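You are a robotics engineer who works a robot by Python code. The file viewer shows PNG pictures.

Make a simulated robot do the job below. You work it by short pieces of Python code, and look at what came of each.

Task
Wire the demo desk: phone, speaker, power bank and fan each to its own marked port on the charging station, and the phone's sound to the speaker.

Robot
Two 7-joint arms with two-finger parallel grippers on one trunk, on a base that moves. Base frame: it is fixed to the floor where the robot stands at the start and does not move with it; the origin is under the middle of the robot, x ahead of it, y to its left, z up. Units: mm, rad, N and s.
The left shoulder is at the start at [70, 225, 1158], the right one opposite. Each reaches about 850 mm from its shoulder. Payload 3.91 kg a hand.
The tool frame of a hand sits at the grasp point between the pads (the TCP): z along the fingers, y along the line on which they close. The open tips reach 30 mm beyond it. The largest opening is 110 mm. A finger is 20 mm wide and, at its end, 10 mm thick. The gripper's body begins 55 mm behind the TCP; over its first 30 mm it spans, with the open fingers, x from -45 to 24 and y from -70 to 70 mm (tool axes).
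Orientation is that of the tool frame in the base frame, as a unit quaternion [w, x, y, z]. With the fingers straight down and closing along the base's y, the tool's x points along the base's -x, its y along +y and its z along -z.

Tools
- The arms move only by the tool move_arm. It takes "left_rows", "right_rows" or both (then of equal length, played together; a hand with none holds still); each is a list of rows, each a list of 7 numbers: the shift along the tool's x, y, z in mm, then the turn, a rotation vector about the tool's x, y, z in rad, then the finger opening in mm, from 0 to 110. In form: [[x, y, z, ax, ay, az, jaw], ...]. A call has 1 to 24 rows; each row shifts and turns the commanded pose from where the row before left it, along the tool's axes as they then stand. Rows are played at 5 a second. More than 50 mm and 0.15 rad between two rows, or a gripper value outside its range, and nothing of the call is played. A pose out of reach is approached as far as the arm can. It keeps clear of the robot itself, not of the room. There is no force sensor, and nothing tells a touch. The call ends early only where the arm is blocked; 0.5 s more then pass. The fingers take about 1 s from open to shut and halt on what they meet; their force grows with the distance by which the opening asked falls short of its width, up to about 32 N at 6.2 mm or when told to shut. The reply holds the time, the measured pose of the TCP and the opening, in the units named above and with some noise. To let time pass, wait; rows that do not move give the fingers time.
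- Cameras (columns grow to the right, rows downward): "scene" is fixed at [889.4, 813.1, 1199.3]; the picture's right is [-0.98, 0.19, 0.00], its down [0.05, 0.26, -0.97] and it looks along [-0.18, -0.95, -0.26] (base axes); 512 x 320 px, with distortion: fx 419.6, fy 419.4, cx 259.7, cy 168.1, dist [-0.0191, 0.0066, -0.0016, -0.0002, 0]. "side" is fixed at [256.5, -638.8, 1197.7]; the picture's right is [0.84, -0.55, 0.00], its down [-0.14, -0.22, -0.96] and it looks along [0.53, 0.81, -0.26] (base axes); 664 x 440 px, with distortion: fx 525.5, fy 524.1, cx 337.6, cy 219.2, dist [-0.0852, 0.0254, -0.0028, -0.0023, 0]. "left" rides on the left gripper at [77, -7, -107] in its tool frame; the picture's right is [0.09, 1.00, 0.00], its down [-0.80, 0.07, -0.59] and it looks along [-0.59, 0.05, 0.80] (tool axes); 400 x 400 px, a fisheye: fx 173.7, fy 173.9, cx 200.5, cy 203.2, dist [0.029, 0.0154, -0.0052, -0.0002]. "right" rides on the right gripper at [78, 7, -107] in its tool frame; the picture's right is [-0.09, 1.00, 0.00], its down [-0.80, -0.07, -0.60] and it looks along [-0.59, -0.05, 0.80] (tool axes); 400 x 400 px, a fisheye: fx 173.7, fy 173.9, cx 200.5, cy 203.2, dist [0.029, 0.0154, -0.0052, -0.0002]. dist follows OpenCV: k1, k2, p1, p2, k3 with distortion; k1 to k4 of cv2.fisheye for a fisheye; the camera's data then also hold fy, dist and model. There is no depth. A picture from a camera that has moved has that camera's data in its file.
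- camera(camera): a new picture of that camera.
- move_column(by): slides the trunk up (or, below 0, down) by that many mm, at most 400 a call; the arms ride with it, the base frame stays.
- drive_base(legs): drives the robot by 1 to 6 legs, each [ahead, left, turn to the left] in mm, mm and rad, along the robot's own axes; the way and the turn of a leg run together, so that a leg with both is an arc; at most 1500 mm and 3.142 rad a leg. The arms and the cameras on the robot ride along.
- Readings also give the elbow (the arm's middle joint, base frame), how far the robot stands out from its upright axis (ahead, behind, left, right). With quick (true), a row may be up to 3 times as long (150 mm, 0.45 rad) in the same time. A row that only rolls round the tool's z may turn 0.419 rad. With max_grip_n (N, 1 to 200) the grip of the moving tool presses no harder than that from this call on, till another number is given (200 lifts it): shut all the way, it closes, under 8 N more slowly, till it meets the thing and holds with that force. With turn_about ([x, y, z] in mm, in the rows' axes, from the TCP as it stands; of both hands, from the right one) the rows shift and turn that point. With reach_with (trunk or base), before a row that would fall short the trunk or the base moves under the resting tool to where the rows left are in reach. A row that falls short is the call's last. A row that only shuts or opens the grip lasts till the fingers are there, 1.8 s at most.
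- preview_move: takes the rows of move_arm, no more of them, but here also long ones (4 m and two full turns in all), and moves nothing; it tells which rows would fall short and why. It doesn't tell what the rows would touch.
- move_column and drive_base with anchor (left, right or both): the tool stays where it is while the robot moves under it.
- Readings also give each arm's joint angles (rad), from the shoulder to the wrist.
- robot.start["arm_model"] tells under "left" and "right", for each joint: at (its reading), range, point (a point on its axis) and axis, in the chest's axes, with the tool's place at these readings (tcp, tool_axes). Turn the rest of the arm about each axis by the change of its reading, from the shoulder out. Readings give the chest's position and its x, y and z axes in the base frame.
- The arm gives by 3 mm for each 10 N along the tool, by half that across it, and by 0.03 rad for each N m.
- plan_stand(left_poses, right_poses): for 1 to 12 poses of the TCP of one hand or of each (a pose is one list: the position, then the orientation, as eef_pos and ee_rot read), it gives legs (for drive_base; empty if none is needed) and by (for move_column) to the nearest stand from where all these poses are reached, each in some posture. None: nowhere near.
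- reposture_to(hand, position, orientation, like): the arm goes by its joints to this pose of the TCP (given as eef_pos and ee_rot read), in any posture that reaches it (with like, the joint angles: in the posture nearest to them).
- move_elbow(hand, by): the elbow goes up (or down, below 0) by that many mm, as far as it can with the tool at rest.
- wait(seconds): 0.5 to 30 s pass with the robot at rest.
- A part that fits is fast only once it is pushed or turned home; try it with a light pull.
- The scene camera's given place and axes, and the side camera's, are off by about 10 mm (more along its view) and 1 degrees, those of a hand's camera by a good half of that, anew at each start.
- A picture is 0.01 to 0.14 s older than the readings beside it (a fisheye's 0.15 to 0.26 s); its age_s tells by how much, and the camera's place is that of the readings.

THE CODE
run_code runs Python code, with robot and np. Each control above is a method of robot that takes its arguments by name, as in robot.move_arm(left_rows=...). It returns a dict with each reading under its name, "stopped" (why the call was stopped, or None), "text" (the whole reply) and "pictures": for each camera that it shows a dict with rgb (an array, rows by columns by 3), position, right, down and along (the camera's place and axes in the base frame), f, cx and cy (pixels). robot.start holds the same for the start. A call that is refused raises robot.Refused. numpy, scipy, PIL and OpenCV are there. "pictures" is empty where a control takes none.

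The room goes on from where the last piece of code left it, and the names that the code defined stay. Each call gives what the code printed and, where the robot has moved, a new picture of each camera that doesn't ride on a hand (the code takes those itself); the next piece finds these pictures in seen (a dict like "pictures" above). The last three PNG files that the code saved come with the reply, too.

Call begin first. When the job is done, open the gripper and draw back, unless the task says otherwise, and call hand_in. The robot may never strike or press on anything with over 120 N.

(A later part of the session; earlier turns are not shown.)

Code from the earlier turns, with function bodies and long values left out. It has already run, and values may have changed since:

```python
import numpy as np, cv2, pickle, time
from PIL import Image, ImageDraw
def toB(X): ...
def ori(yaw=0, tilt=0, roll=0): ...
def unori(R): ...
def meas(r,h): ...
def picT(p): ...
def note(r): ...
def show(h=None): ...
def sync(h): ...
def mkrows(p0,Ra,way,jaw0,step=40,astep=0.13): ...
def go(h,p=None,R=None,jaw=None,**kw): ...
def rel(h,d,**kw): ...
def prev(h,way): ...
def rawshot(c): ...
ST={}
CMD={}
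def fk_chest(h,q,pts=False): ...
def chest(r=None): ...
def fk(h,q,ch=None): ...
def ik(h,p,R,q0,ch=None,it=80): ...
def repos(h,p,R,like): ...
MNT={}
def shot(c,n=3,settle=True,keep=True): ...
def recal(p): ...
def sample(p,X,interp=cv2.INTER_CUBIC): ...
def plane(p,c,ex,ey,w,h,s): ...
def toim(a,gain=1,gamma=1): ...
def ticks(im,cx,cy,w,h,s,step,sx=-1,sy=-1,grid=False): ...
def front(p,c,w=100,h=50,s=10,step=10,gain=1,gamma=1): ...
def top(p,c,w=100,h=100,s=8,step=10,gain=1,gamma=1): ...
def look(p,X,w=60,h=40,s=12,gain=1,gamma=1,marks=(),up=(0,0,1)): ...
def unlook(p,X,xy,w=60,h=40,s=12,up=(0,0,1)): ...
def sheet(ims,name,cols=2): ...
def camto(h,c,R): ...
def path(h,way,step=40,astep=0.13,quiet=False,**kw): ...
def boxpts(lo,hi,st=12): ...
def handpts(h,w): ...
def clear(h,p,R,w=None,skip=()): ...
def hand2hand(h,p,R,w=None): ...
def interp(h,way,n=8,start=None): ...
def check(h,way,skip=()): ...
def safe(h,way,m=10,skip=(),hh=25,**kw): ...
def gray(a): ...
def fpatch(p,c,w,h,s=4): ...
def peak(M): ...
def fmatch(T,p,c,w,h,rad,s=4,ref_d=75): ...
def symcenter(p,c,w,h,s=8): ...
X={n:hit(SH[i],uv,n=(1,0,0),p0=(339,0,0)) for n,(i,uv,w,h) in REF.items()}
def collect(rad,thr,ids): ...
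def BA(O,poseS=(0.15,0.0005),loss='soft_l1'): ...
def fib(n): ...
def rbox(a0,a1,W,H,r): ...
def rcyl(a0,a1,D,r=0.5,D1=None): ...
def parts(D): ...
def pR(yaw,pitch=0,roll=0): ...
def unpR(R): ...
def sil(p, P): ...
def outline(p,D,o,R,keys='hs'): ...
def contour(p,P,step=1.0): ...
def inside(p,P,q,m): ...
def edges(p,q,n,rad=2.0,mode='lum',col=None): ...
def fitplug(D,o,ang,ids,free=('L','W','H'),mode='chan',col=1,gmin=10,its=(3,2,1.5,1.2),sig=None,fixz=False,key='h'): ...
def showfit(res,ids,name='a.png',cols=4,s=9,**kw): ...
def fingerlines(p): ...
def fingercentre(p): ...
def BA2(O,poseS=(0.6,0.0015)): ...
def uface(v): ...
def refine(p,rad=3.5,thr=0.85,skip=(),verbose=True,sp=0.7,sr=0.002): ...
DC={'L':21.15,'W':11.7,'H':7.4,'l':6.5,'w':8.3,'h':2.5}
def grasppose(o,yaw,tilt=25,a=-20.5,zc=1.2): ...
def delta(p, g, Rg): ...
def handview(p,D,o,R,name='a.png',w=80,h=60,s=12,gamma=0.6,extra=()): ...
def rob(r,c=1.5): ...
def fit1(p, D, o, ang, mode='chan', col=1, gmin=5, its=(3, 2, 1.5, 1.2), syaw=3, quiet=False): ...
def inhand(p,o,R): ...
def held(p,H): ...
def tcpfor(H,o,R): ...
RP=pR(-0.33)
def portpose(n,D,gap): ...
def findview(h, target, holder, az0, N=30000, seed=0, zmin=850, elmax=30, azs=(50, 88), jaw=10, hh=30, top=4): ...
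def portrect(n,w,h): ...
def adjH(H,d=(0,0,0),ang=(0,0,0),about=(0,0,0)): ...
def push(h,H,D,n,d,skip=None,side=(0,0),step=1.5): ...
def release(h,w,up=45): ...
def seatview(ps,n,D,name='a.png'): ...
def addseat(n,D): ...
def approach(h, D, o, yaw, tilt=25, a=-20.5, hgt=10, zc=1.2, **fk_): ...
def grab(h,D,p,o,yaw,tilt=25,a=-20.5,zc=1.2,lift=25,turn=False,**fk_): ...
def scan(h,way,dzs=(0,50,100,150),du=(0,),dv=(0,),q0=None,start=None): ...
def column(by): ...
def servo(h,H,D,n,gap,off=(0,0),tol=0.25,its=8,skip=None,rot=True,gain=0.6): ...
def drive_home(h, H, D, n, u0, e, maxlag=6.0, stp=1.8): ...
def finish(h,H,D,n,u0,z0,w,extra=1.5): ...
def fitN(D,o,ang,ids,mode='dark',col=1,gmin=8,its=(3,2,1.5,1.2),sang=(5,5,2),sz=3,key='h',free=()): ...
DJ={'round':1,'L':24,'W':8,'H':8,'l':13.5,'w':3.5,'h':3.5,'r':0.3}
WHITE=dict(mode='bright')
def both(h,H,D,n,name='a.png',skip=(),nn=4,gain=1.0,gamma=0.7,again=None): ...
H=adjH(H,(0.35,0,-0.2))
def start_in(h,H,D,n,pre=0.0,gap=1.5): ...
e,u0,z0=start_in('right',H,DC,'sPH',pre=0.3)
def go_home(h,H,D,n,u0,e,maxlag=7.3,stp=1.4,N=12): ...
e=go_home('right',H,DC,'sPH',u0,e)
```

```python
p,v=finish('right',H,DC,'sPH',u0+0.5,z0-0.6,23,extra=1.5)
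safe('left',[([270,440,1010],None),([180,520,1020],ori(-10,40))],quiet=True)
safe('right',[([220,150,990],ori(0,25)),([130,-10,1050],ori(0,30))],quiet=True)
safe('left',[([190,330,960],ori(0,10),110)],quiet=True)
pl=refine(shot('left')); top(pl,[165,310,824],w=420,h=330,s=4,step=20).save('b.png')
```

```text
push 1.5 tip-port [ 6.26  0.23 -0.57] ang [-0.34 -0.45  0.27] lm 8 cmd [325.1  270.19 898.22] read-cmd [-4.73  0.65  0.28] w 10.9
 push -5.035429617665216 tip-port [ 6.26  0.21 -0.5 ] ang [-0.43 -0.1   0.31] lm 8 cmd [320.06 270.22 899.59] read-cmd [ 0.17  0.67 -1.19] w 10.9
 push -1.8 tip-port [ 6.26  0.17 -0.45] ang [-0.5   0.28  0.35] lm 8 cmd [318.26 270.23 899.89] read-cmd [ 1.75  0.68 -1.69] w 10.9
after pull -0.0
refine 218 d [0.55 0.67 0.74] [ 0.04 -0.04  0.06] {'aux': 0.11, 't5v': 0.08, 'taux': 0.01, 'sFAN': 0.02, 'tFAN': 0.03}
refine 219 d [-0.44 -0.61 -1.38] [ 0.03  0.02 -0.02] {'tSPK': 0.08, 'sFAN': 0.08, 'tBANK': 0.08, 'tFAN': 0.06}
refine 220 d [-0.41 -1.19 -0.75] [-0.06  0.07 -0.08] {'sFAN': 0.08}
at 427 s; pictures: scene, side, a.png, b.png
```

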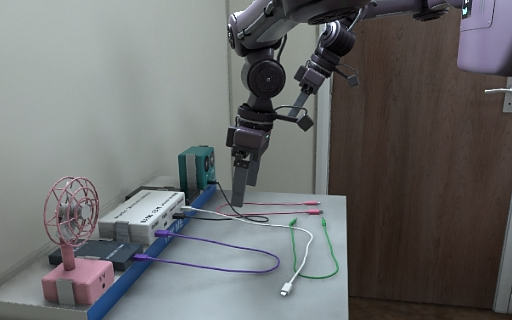

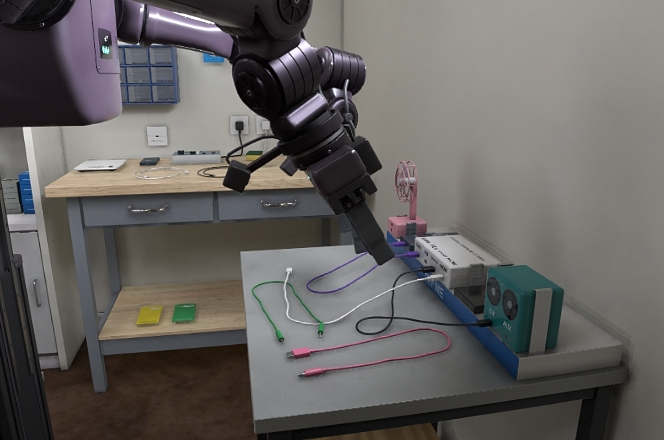

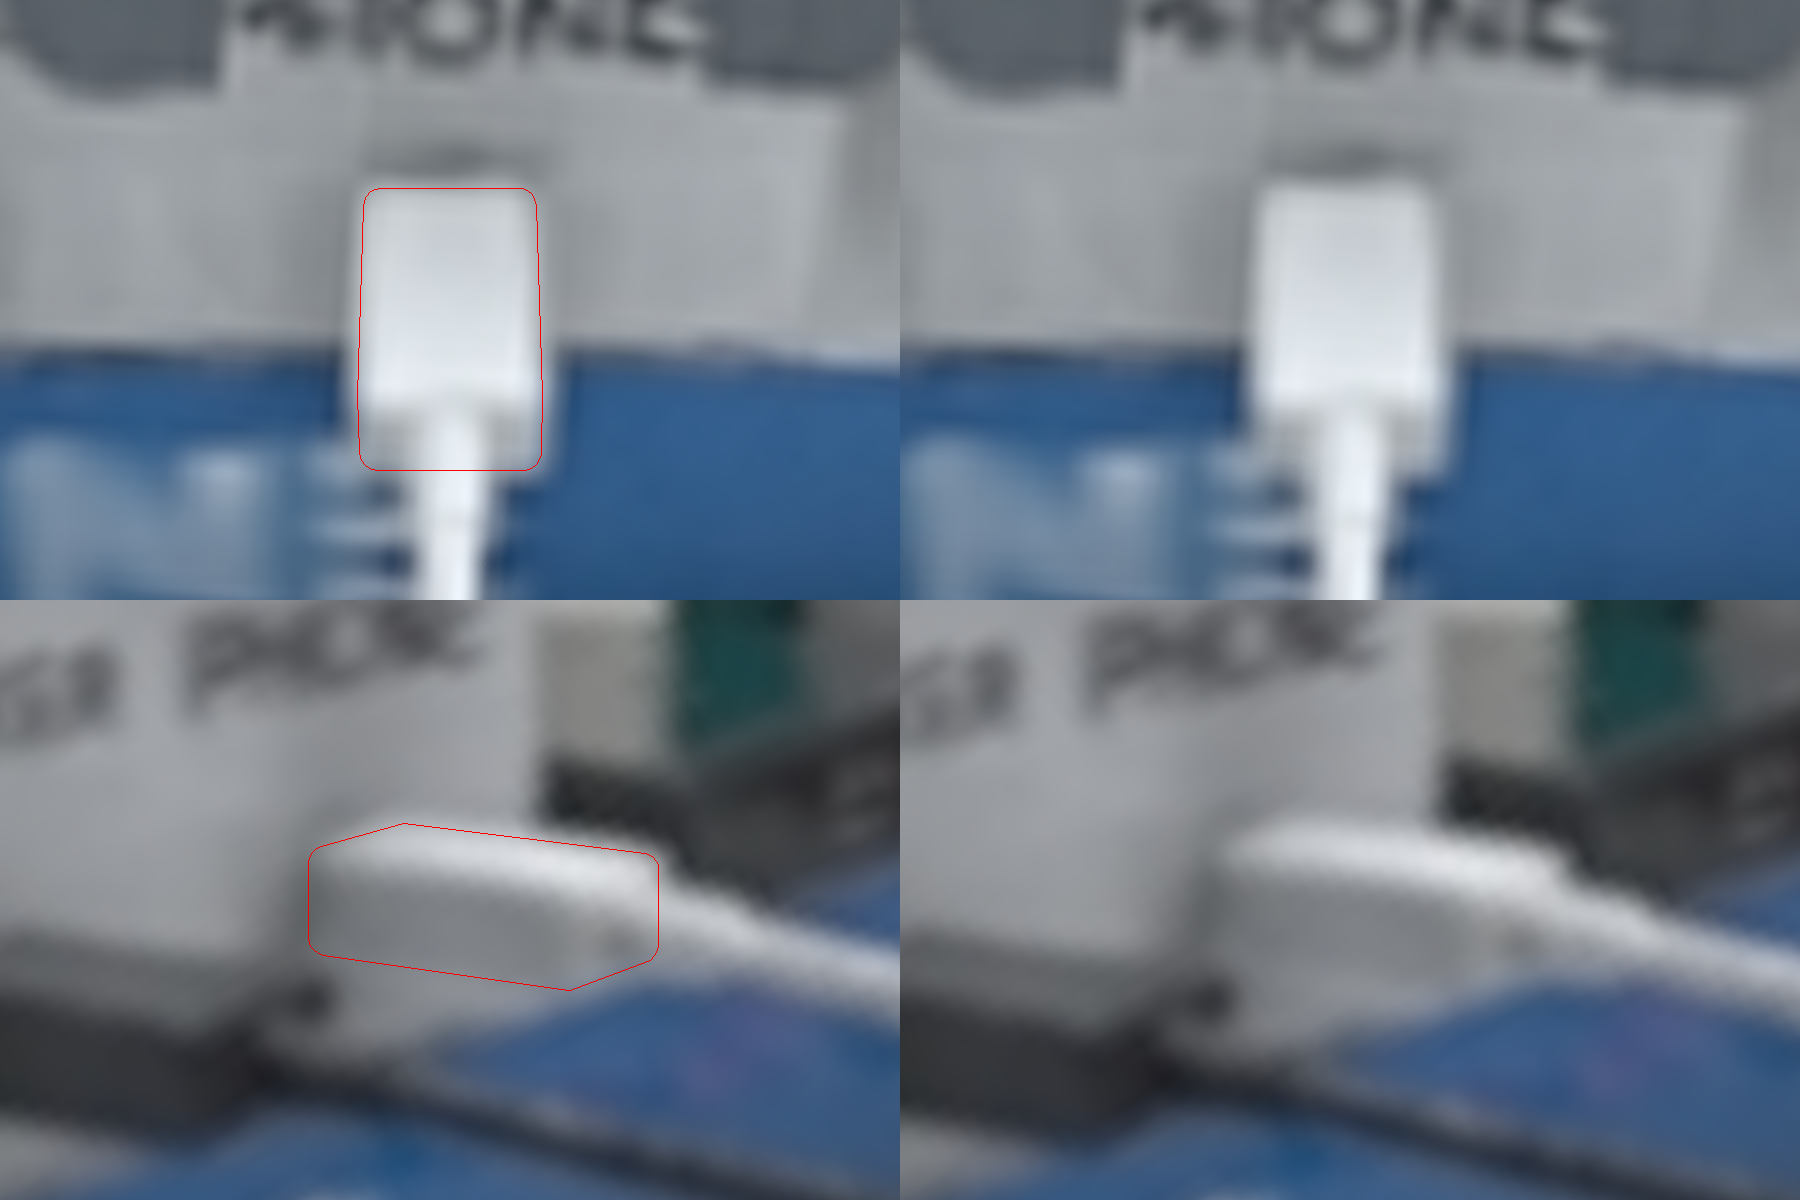

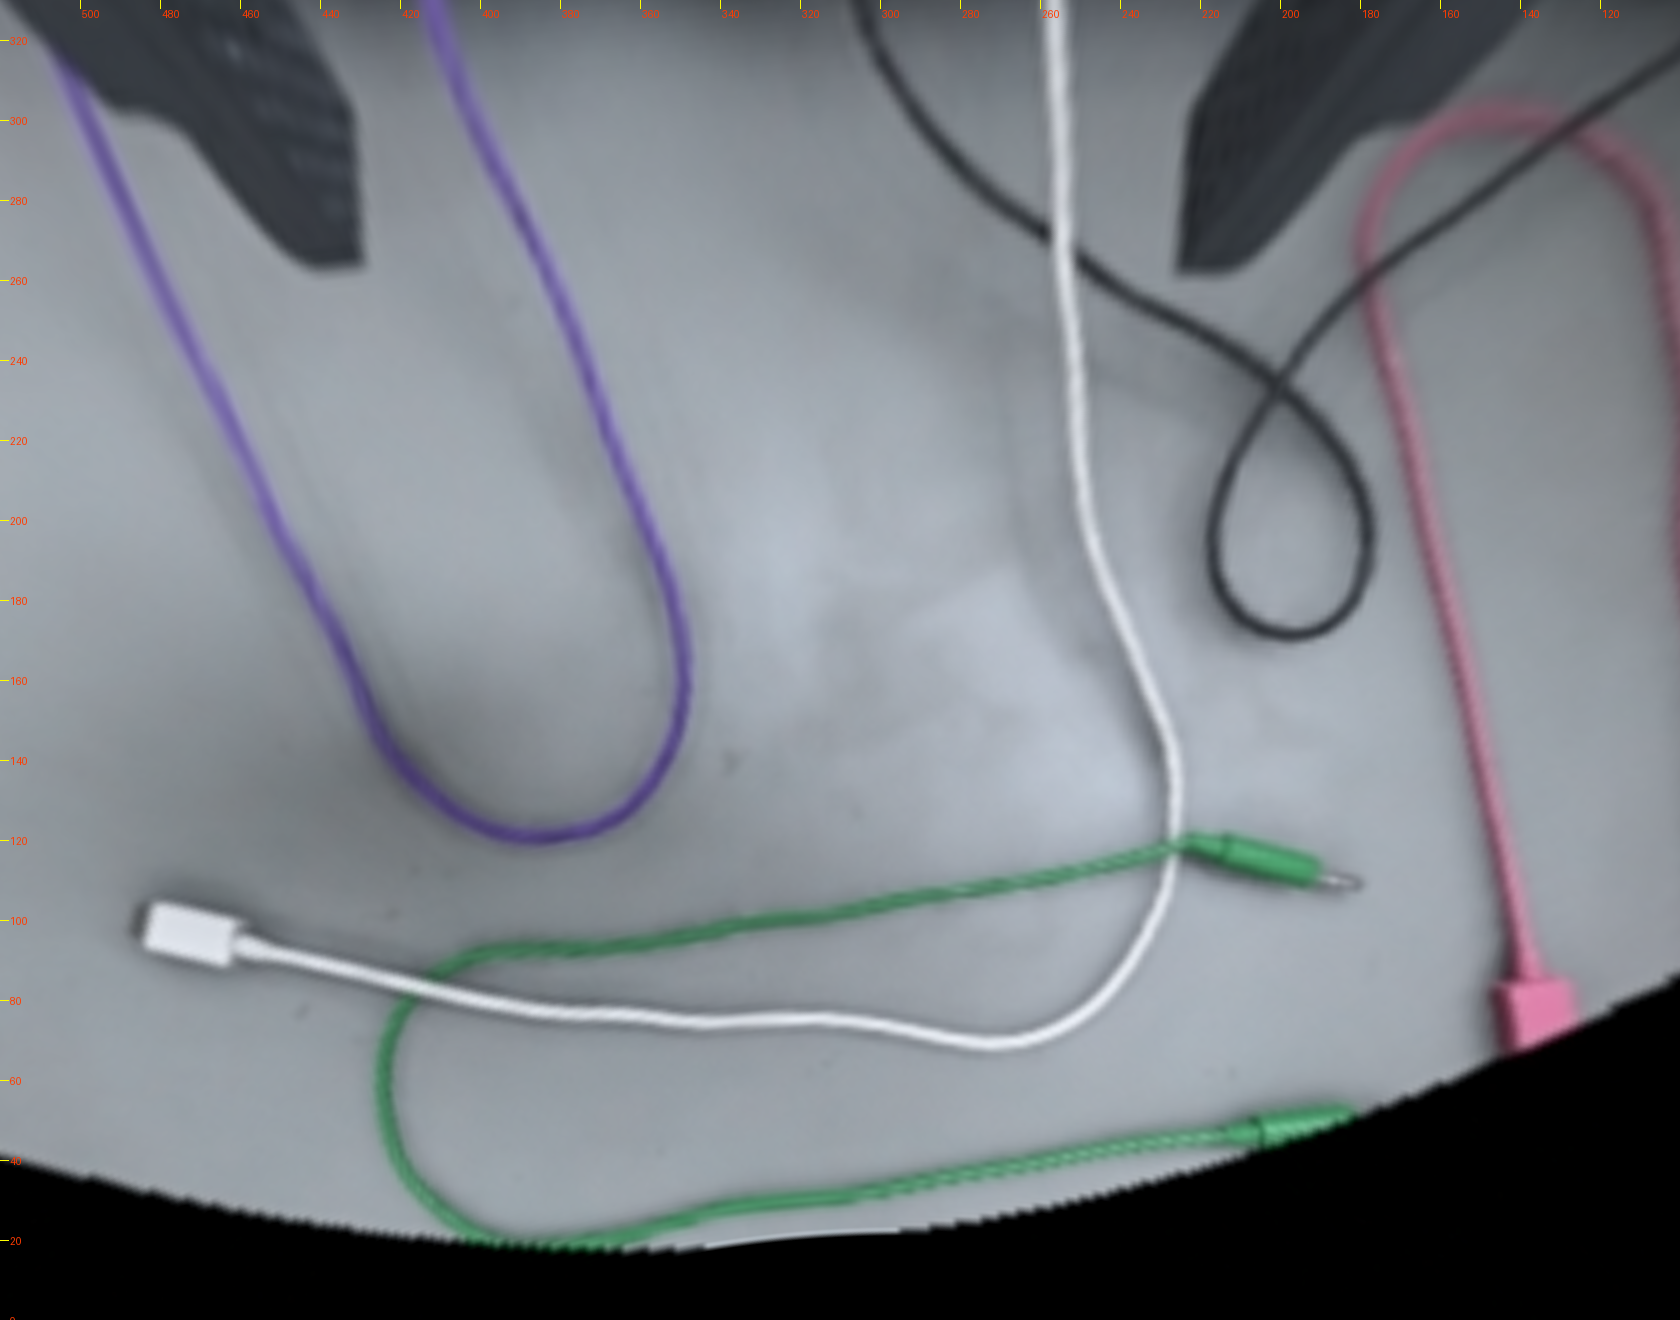

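```python
o,R=fit1(pl,DJ,np.array([111.5,190,824.3]),(-102,0,0),mode='chan',col=0)
g,Rg=grasppose(o,unpR(R)[0],20,-21)
safe('left',[([140,260,950],ori(-50,20),20),(g+[0,0,40],Rg)])
p,o,yaw=approach('left',DJ,o,unpR(R)[0],tilt=20,a=-21,zc=0.6,mode='chan',col=0)
```

```text
fit1 [ 111.8   193.25 -103.71    0.46] n 57 med 0.15
left t 430.9 pos [118.21 214.61 892.3 ] ori [-103.76   19.57    0.07] w 19.8 | err [ 1.22  0.12 -1.11] [ 0.4  -0.17 -0.05] q [ 1.39  0.11 -1.96  1.38 -0.84  0.07  1.04]
refine 221 d [-0.11 -0.21  0.06] [-0.   -0.   -0.02] {'phC': 0.01}
fit1 [ 110.24  192.74 -104.74    0.12] n 63 med 0.09
refine 222 d [ 0.17 -0.01  0.67] [-0.04 -0.07  0.01] {'t5v': 0.03}
fit1 [ 109.99  194.09 -104.03    0.07] n 55 med 0.1
tcp [113.97 215.01 861.4 ] [-104.46   19.55    0.14] want [115.55 215.23 852.81]
at 433 s; pictures: scene, side, a.png
```

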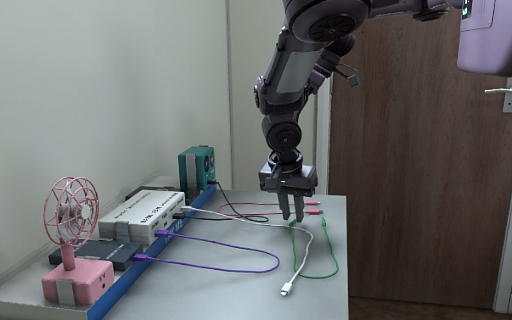

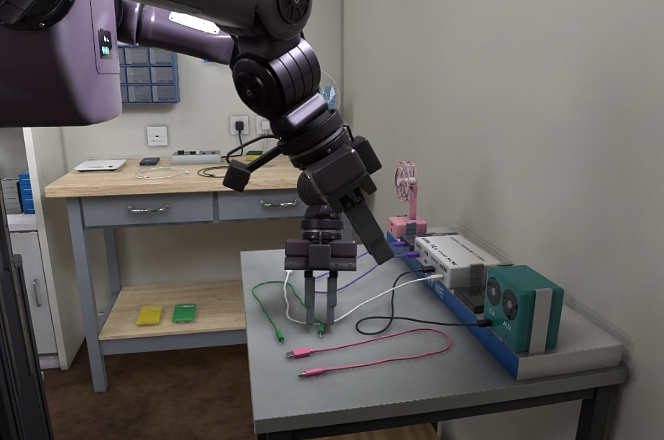

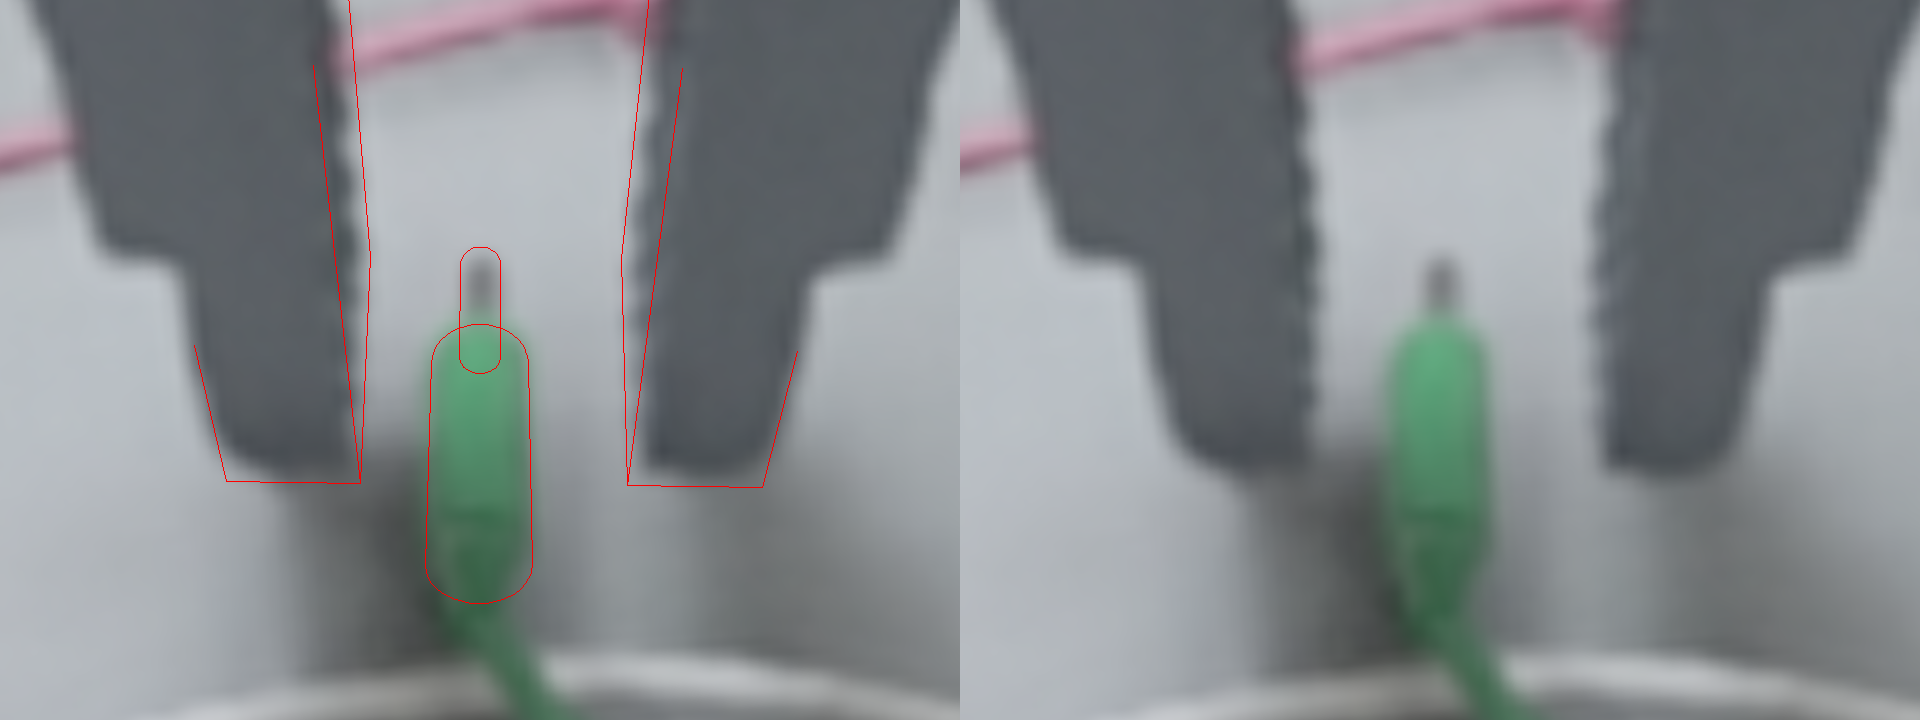

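```python
H=grab('left',DJ,p,o,-104.3,tilt=20,a=-21,zc=0.8,lift=25,mode='chan',col=0)
if 5<ST['r']['left_width']<9:
    zt=CMD['left'][0][2]-25
    safe('left',[([150,240,915],ori(-80,20)),([205,290,910],ori(-35,20)),([215,303,zt+12],ori(-25,20))],step=12,astep=0.09,m=5)
    p=shot('left'); toim(p['rgb'],gamma=0.8).rotate(180).resize((1000,1000),Image.LANCZOS).save('b.png')
```

```text
refine 223 d [-0.82 -0.7   0.09] [ 0.01 -0.02 -0.12] {'t5v': 0.05}
fit1 [ 111.51  193.63 -103.67   -0.19] n 59 med 0.19
tcp [117.28 214.32 852.41] [-104.7    19.56    0.17] inhand [-10.83  -0.4   33.68]
w 6.8
w 6.8
left t 441.1 pos [215.73 305.04 865.1 ] ori [-25.1   19.87   0.25] w 6.8 | err [ 0.73  2.04 -2.1 ] [ 0.28  0.02 -0.1 ] q [ 1.22  0.27 -1.78  1.33 -0.87 -0.45  2.06]
at 442 s; pictures: scene, side, a.png, b.png
```

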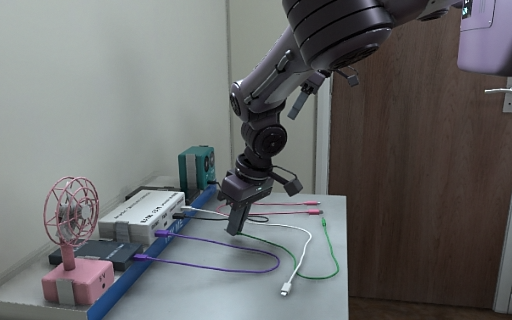

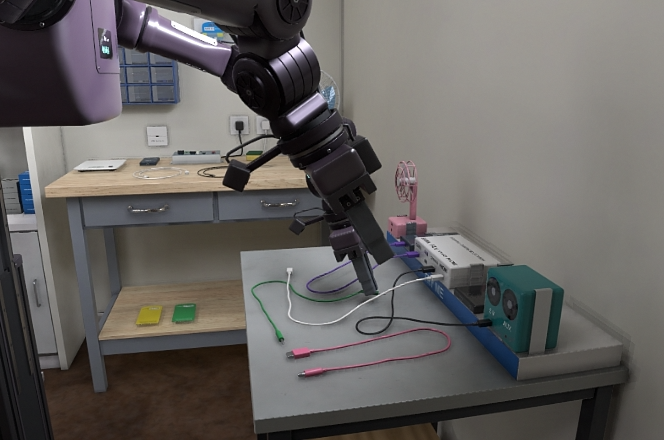

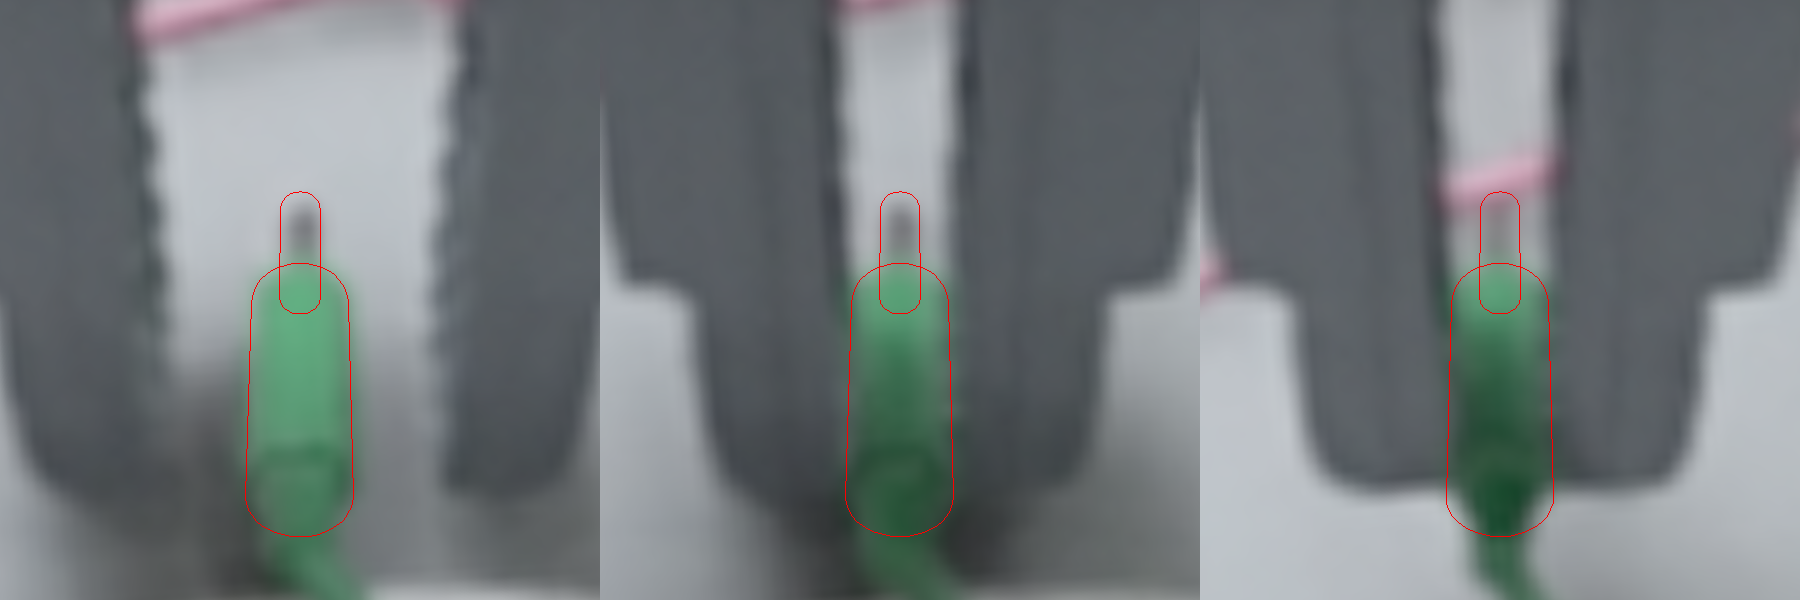

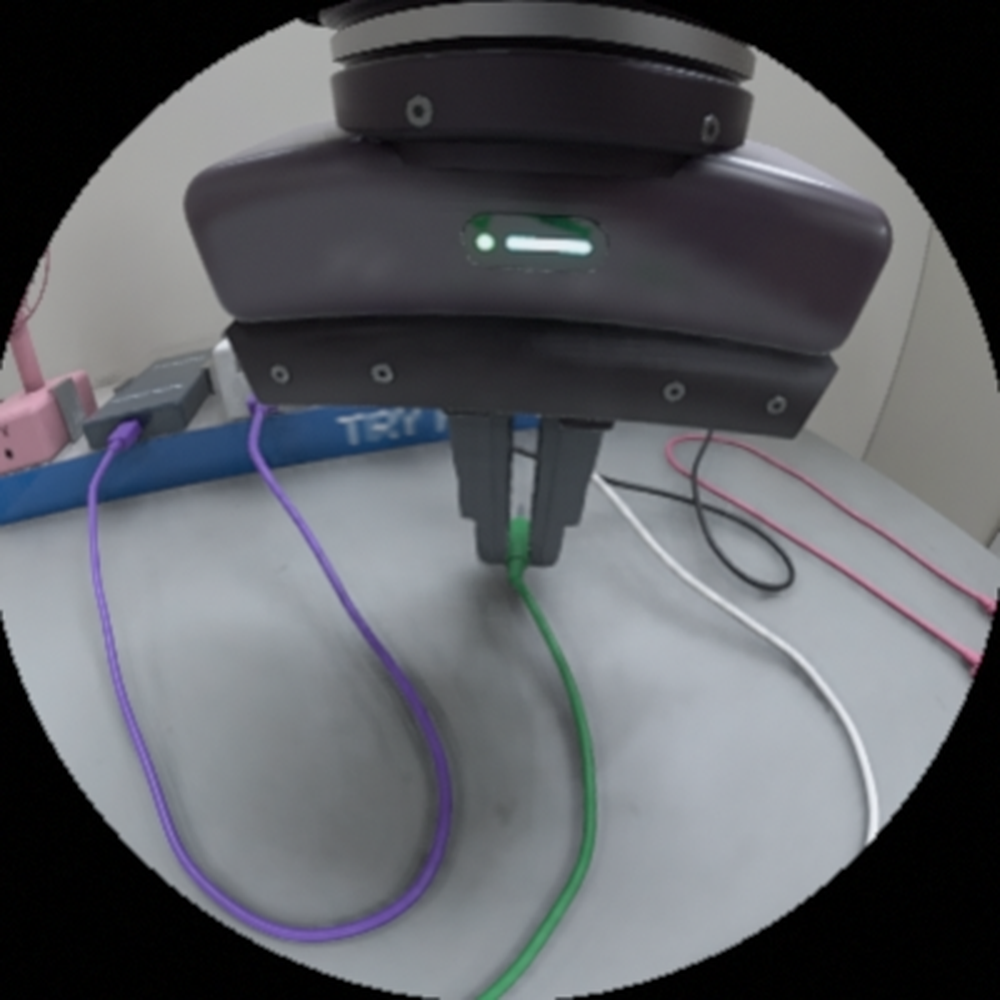

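```python
rel('left',[0,0,-11],step=4); go('left',jaw=20,quiet=True); note(robot.wait(seconds=0.6))
rel('left',[-5,0,60],step=12,quiet=True)
safe('left',[([160,440,960],ori(0,15))],quiet=True)
pl=refine(shot('left')); o,R=fit1(pl,DC,np.array([98.5,483,824.2]),(78,0,0),its=(5,3,2,1.5),**WHITE)
top(pl,[165,380,824],w=300,h=300,s=3,step=20).save('b.png')
safe('left',[([150,640,1060],ori(0,30))],quiet=True)
g,Rg=grasppose(o,unpR(R)[0],a=-20)
safe('right',[([140,300,980],ori(40,25),24),(g+[0,0,40],Rg)])
p,o,yaw=approach('right',DC,o,unpR(R)[0],a=-20,**WHITE)
```

```text
left t 442.5 pos [216.56 304.07 854.3 ] ori [-25.25  19.88   0.27] w 6.8 | err [ 1.56  1.07 -1.9 ] [ 0.3  -0.   -0.25] q [ 1.2   0.26 -1.79  1.29 -0.84 -0.45  2.04]
refine: none
fit1 [ 99.63 479.26  82.06  -0.2 ] n 67 med 0.07
right t 453.6 pos [ 96.49 456.28 889.6 ] ori [81.88 25.    0.13] w 23.7 | err [ 0.12  0.41 -3.62] [ 0.02  0.13 -0.18] q [ 0.95  0.13 -1.46  1.38 -0.98 -0.45  1.09]
refine: none
fit1 [ 99.58 482.43  81.69  -0.19] n 69 med 0.13
refine: none
fit1 [ 99.69 480.9   82.28  -0.13] n 73 med 0.16
tcp [ 96.36 459.35 862.99] [81.56 24.95  0.14] want [ 96.28 457.54 853.22]
at 456 s; pictures: scene, side, b.png, a.png
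```

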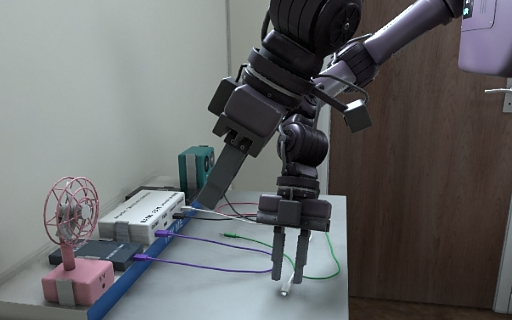

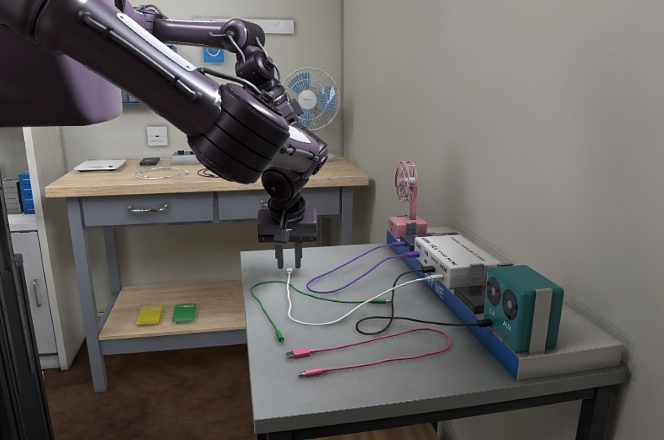

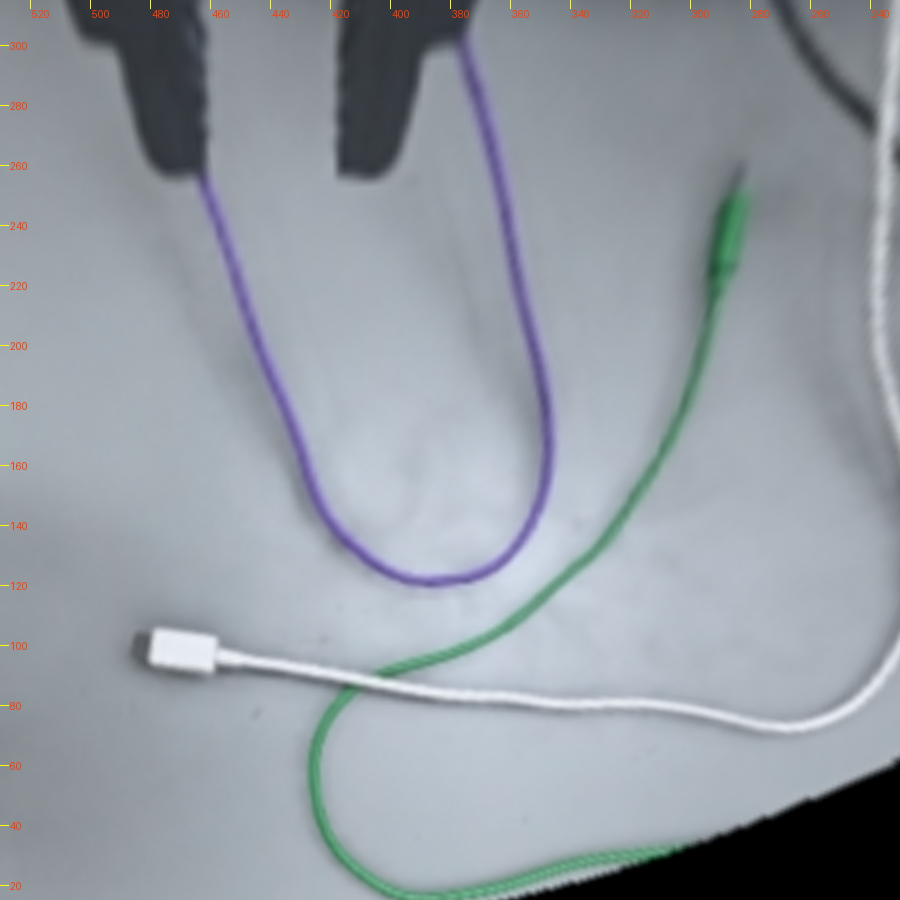

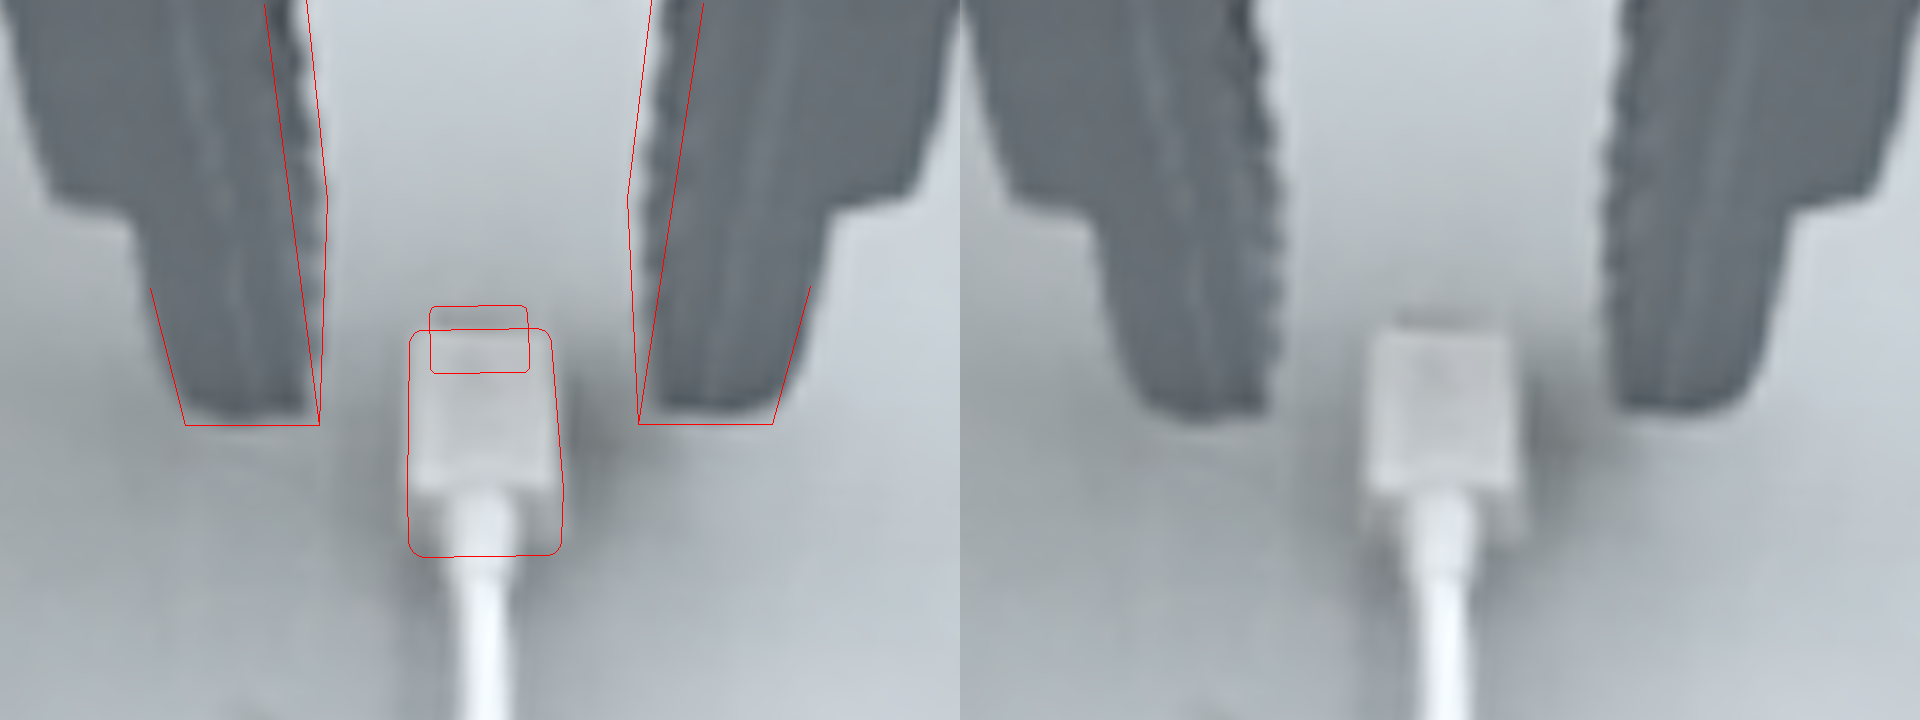

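```python
H=grab('right',DC,p,o,81.8,a=-20,zc=0.9,lift=25,**WHITE)
safe('right',[([80,400,980],ori(70,25)),([40,280,1030],ori(40,25)),([50,130,1000],ori(0,25))],step=15,astep=0.09)
p=shot('right'); toim(p['rgb'],gamma=0.8).rotate(180).resize((1000,1000),Image.LANCZOS).save('b.png')
```

```text
refine: none
fit1 [ 98.91 483.38  81.    -0.08] n 72 med 0.13
tcp [ 95.59 456.16 856.13] [81.61 25.08  0.23] inhand [-11.29   0.56  40.54]
w 10.7
w 10.7
right t 467.7 pos [ 49.39 129.75 996.6 ] ori [-0.32 25.07  0.  ] w 10.7 | err [-0.61 -0.25 -3.4 ] [ 0.   -0.07 -0.32] q [ 1.29  1.   -1.68  2.39 -1.33 -0.78  2.88]
at 468 s; pictures: scene, side, a.png, b.png
```

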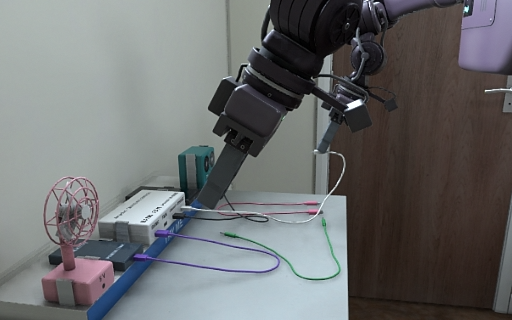

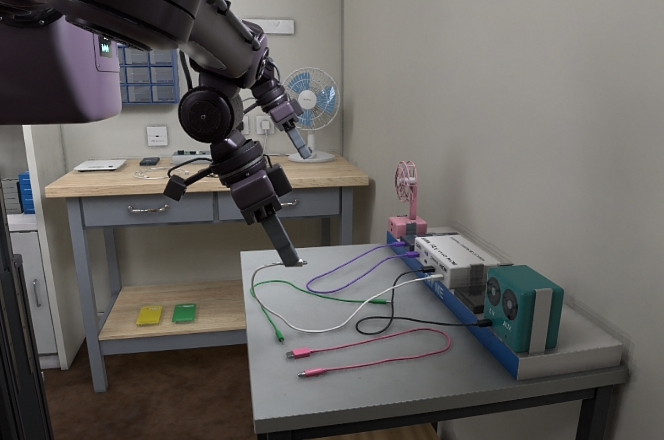

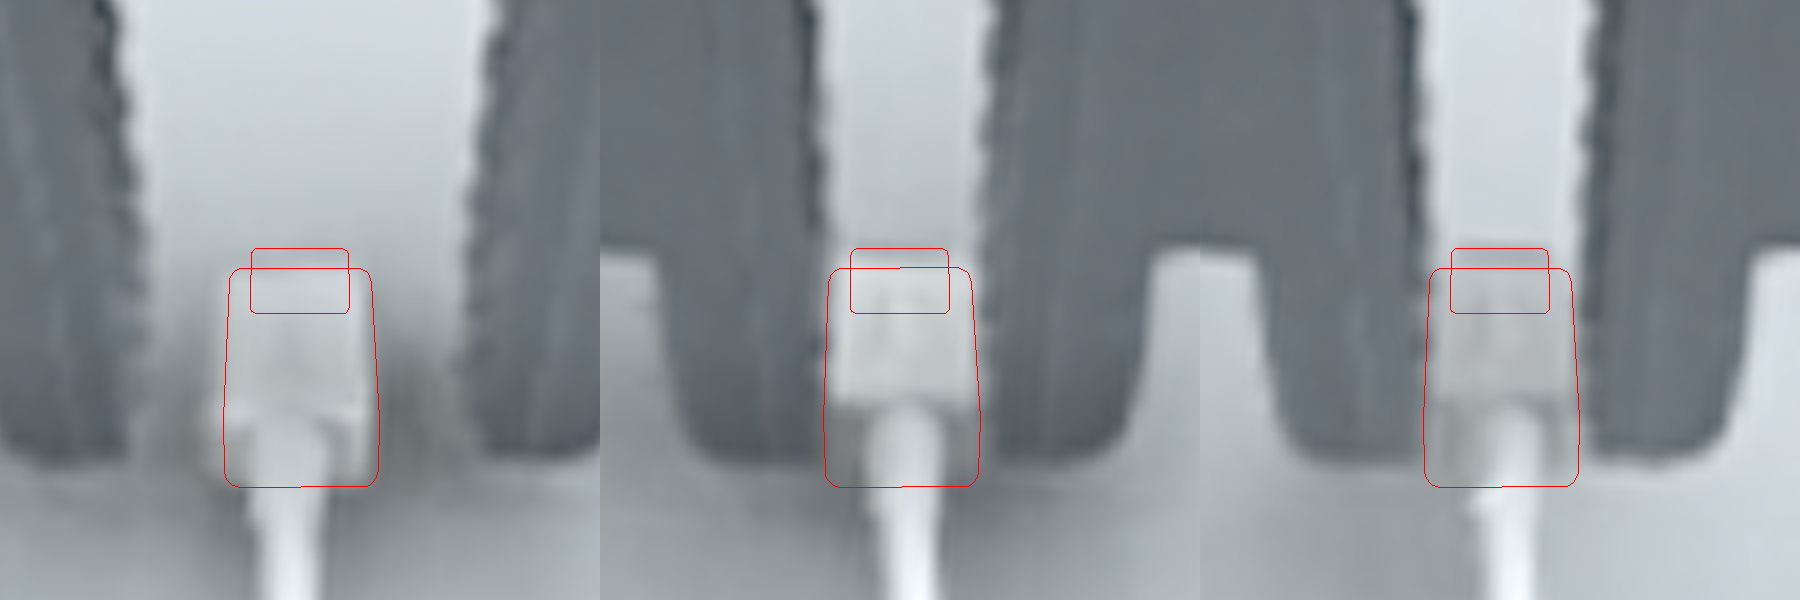

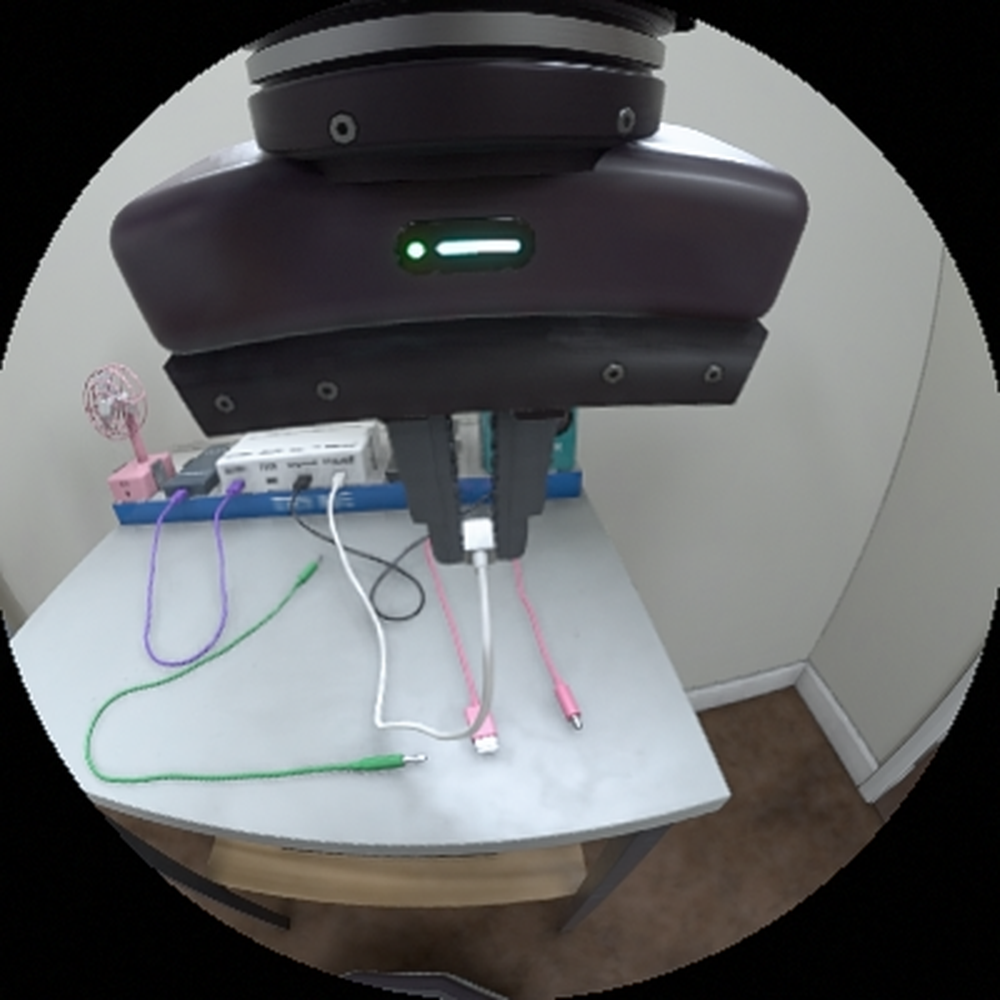

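```python
# slide the estimate along the sight line to the usual grip depth
cam=MNT['right'][0]; rayv=(H[0]-cam)/np.linalg.norm(H[0]-cam); H=(H[0]-rayv*3.5,H[1]); H=adjH(H,(0,-0.35,0)); print(H[0])
tp,tR=tcpfor(H,*portpose('phC',DC,18)); print(tp)
safe('right',[([200,160,950],None),([280,188,910],tR),(tp,tR)],step=15,m=8)
Rv=ori(-40,72,-30); tv=np.array([362,310,970.]); way=[([200,500,1030],ori(-20,55,-10),10),([290,380,1015],Rv),(tv,Rv)]; print(check('left',way))
safe('left',way,m=15)
p,v=both('right',H,DC,'phC',gain=1.5,gamma=1,nn=6)
```

```text
[-9.46 -0.33 37.56]
[294.03 191.01 892.84]
right t 472.8 pos [293.26 189.25 890.8 ] ori [-0.23 25.21 -0.11] w 10.7 | err [-0.78 -1.76 -2.04] [-0.11 -0.13  0.1 ] q [ 1.23  0.46 -1.7   1.27 -0.87 -0.51  2.25]
((29.7, 'body', 'station'), 38.8)
left t 476.3 pos [361.1  309.63 969.7 ] ori [-39.94  71.7  -29.6 ] w 9.3 | err [-0.9  -0.37 -0.3 ] [ 0.47 -0.06 -0.09] q [ 1.03  0.48 -1.64  1.14  0.16  0.15  1.75]
refine 234 d [ 0.95  0.58 -0.31] [-0.02 -0.01 -0.02] {'aux': 0.05, 't5v': 0.03, 'taux': 0.1, 'tPH': 0.05, 'sFAN': 0.13, 'tBANK': 0.02, 'tFAN': 0.07}
refine 235 d [ 0.09 -1.25  0.45] [ 0.01 -0.02 -0.02] {'tSPK': 0.09, 'sFAN': 0.08, 'tBANK': 0.02, 'tFAN': 0.02}
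tip-port [-17.62  -2.43  -2.68] ang [-0.26  0.1   0.12]
at 477 s; pictures: scene, side, a.png
```

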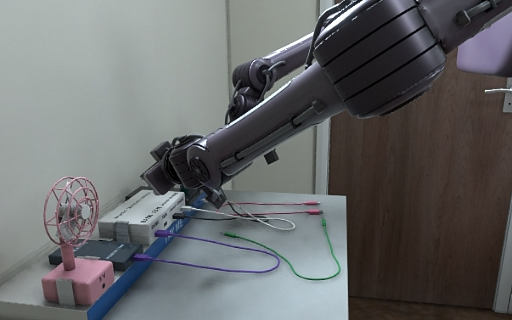

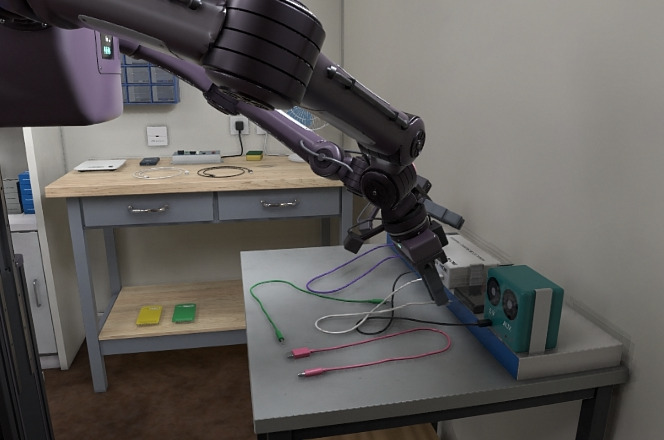

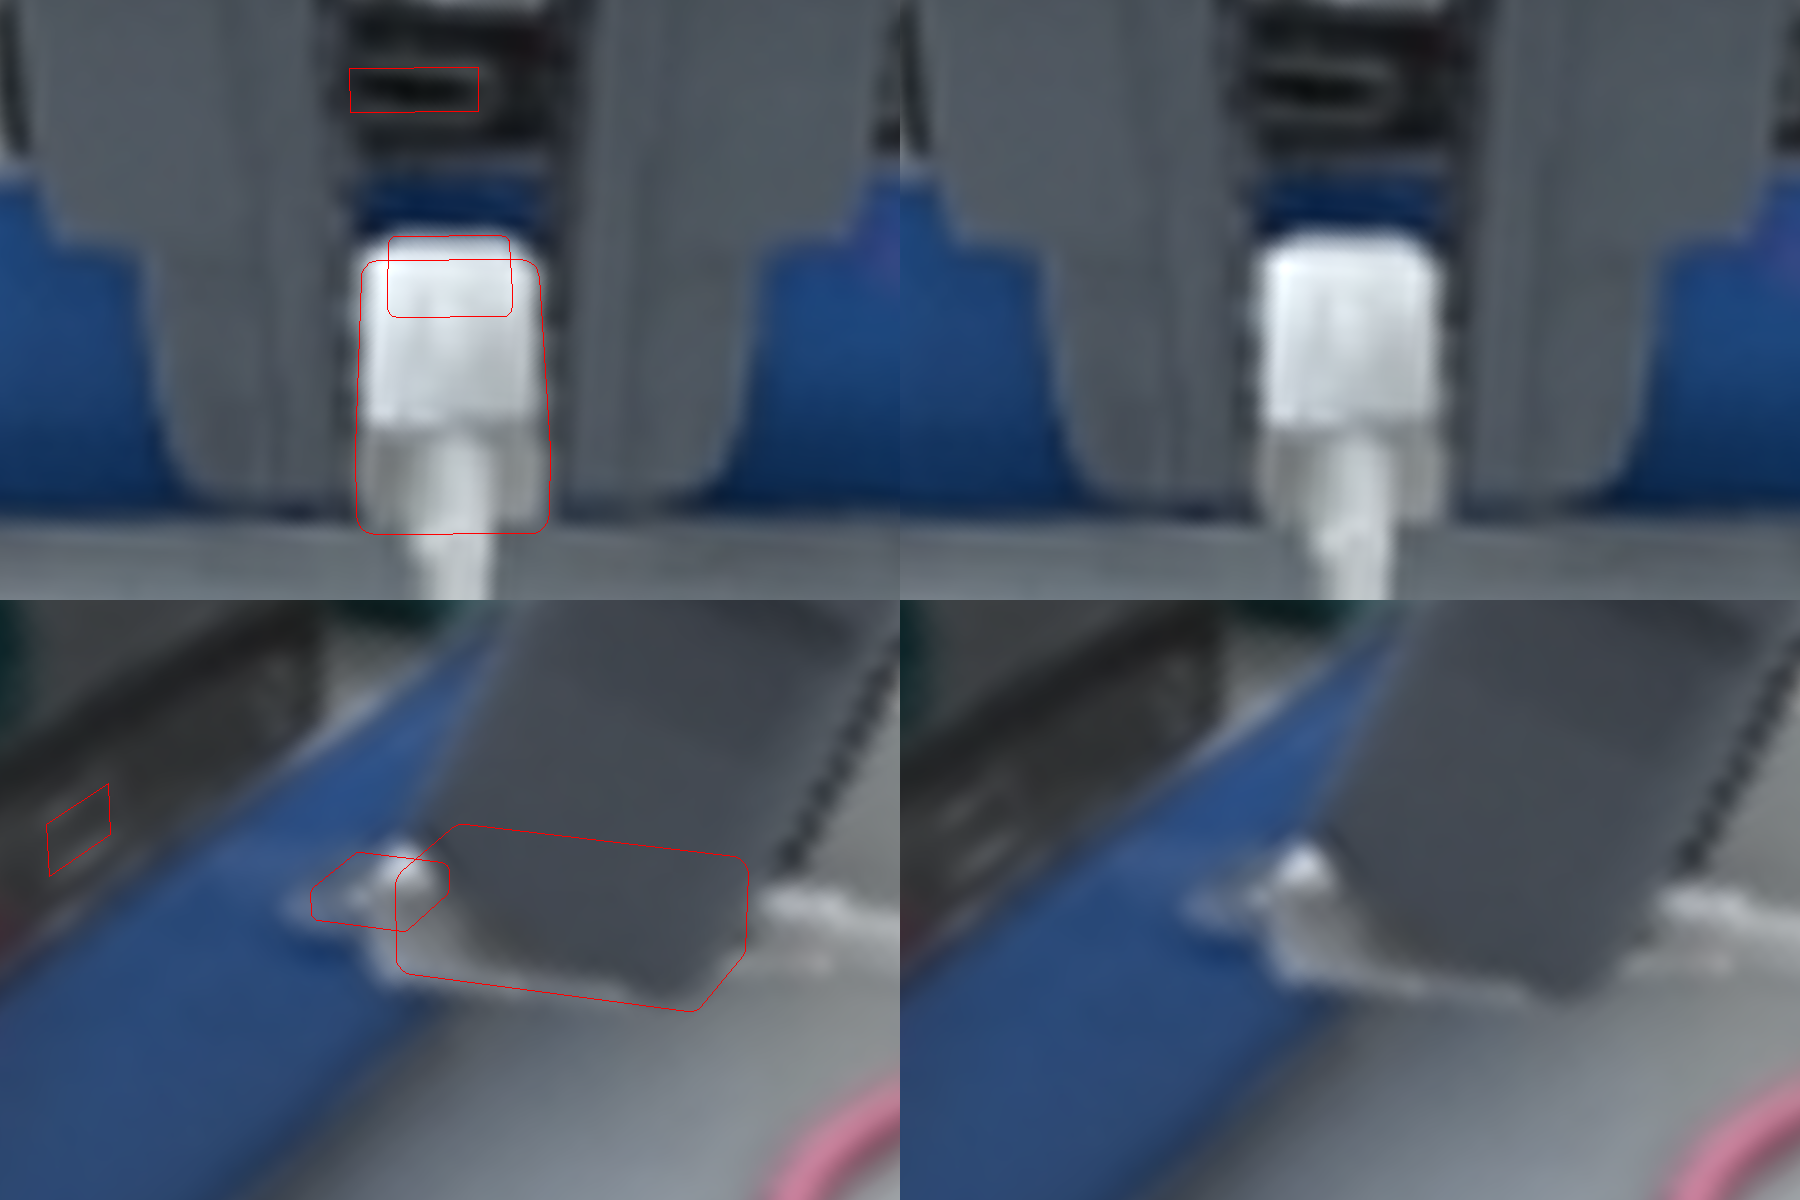

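```python
H2=adjH(H,(1.8,0,-1.1),(0,-3,0))
p,v=both('right',H2,DC,'phC',gain=1.5,gamma=1,again=(p,v))
```

```text
tip-port [-15.82  -2.42  -4.12] ang [-0.25 -2.9   0.12]
at 477 s; pictures: a.png
```

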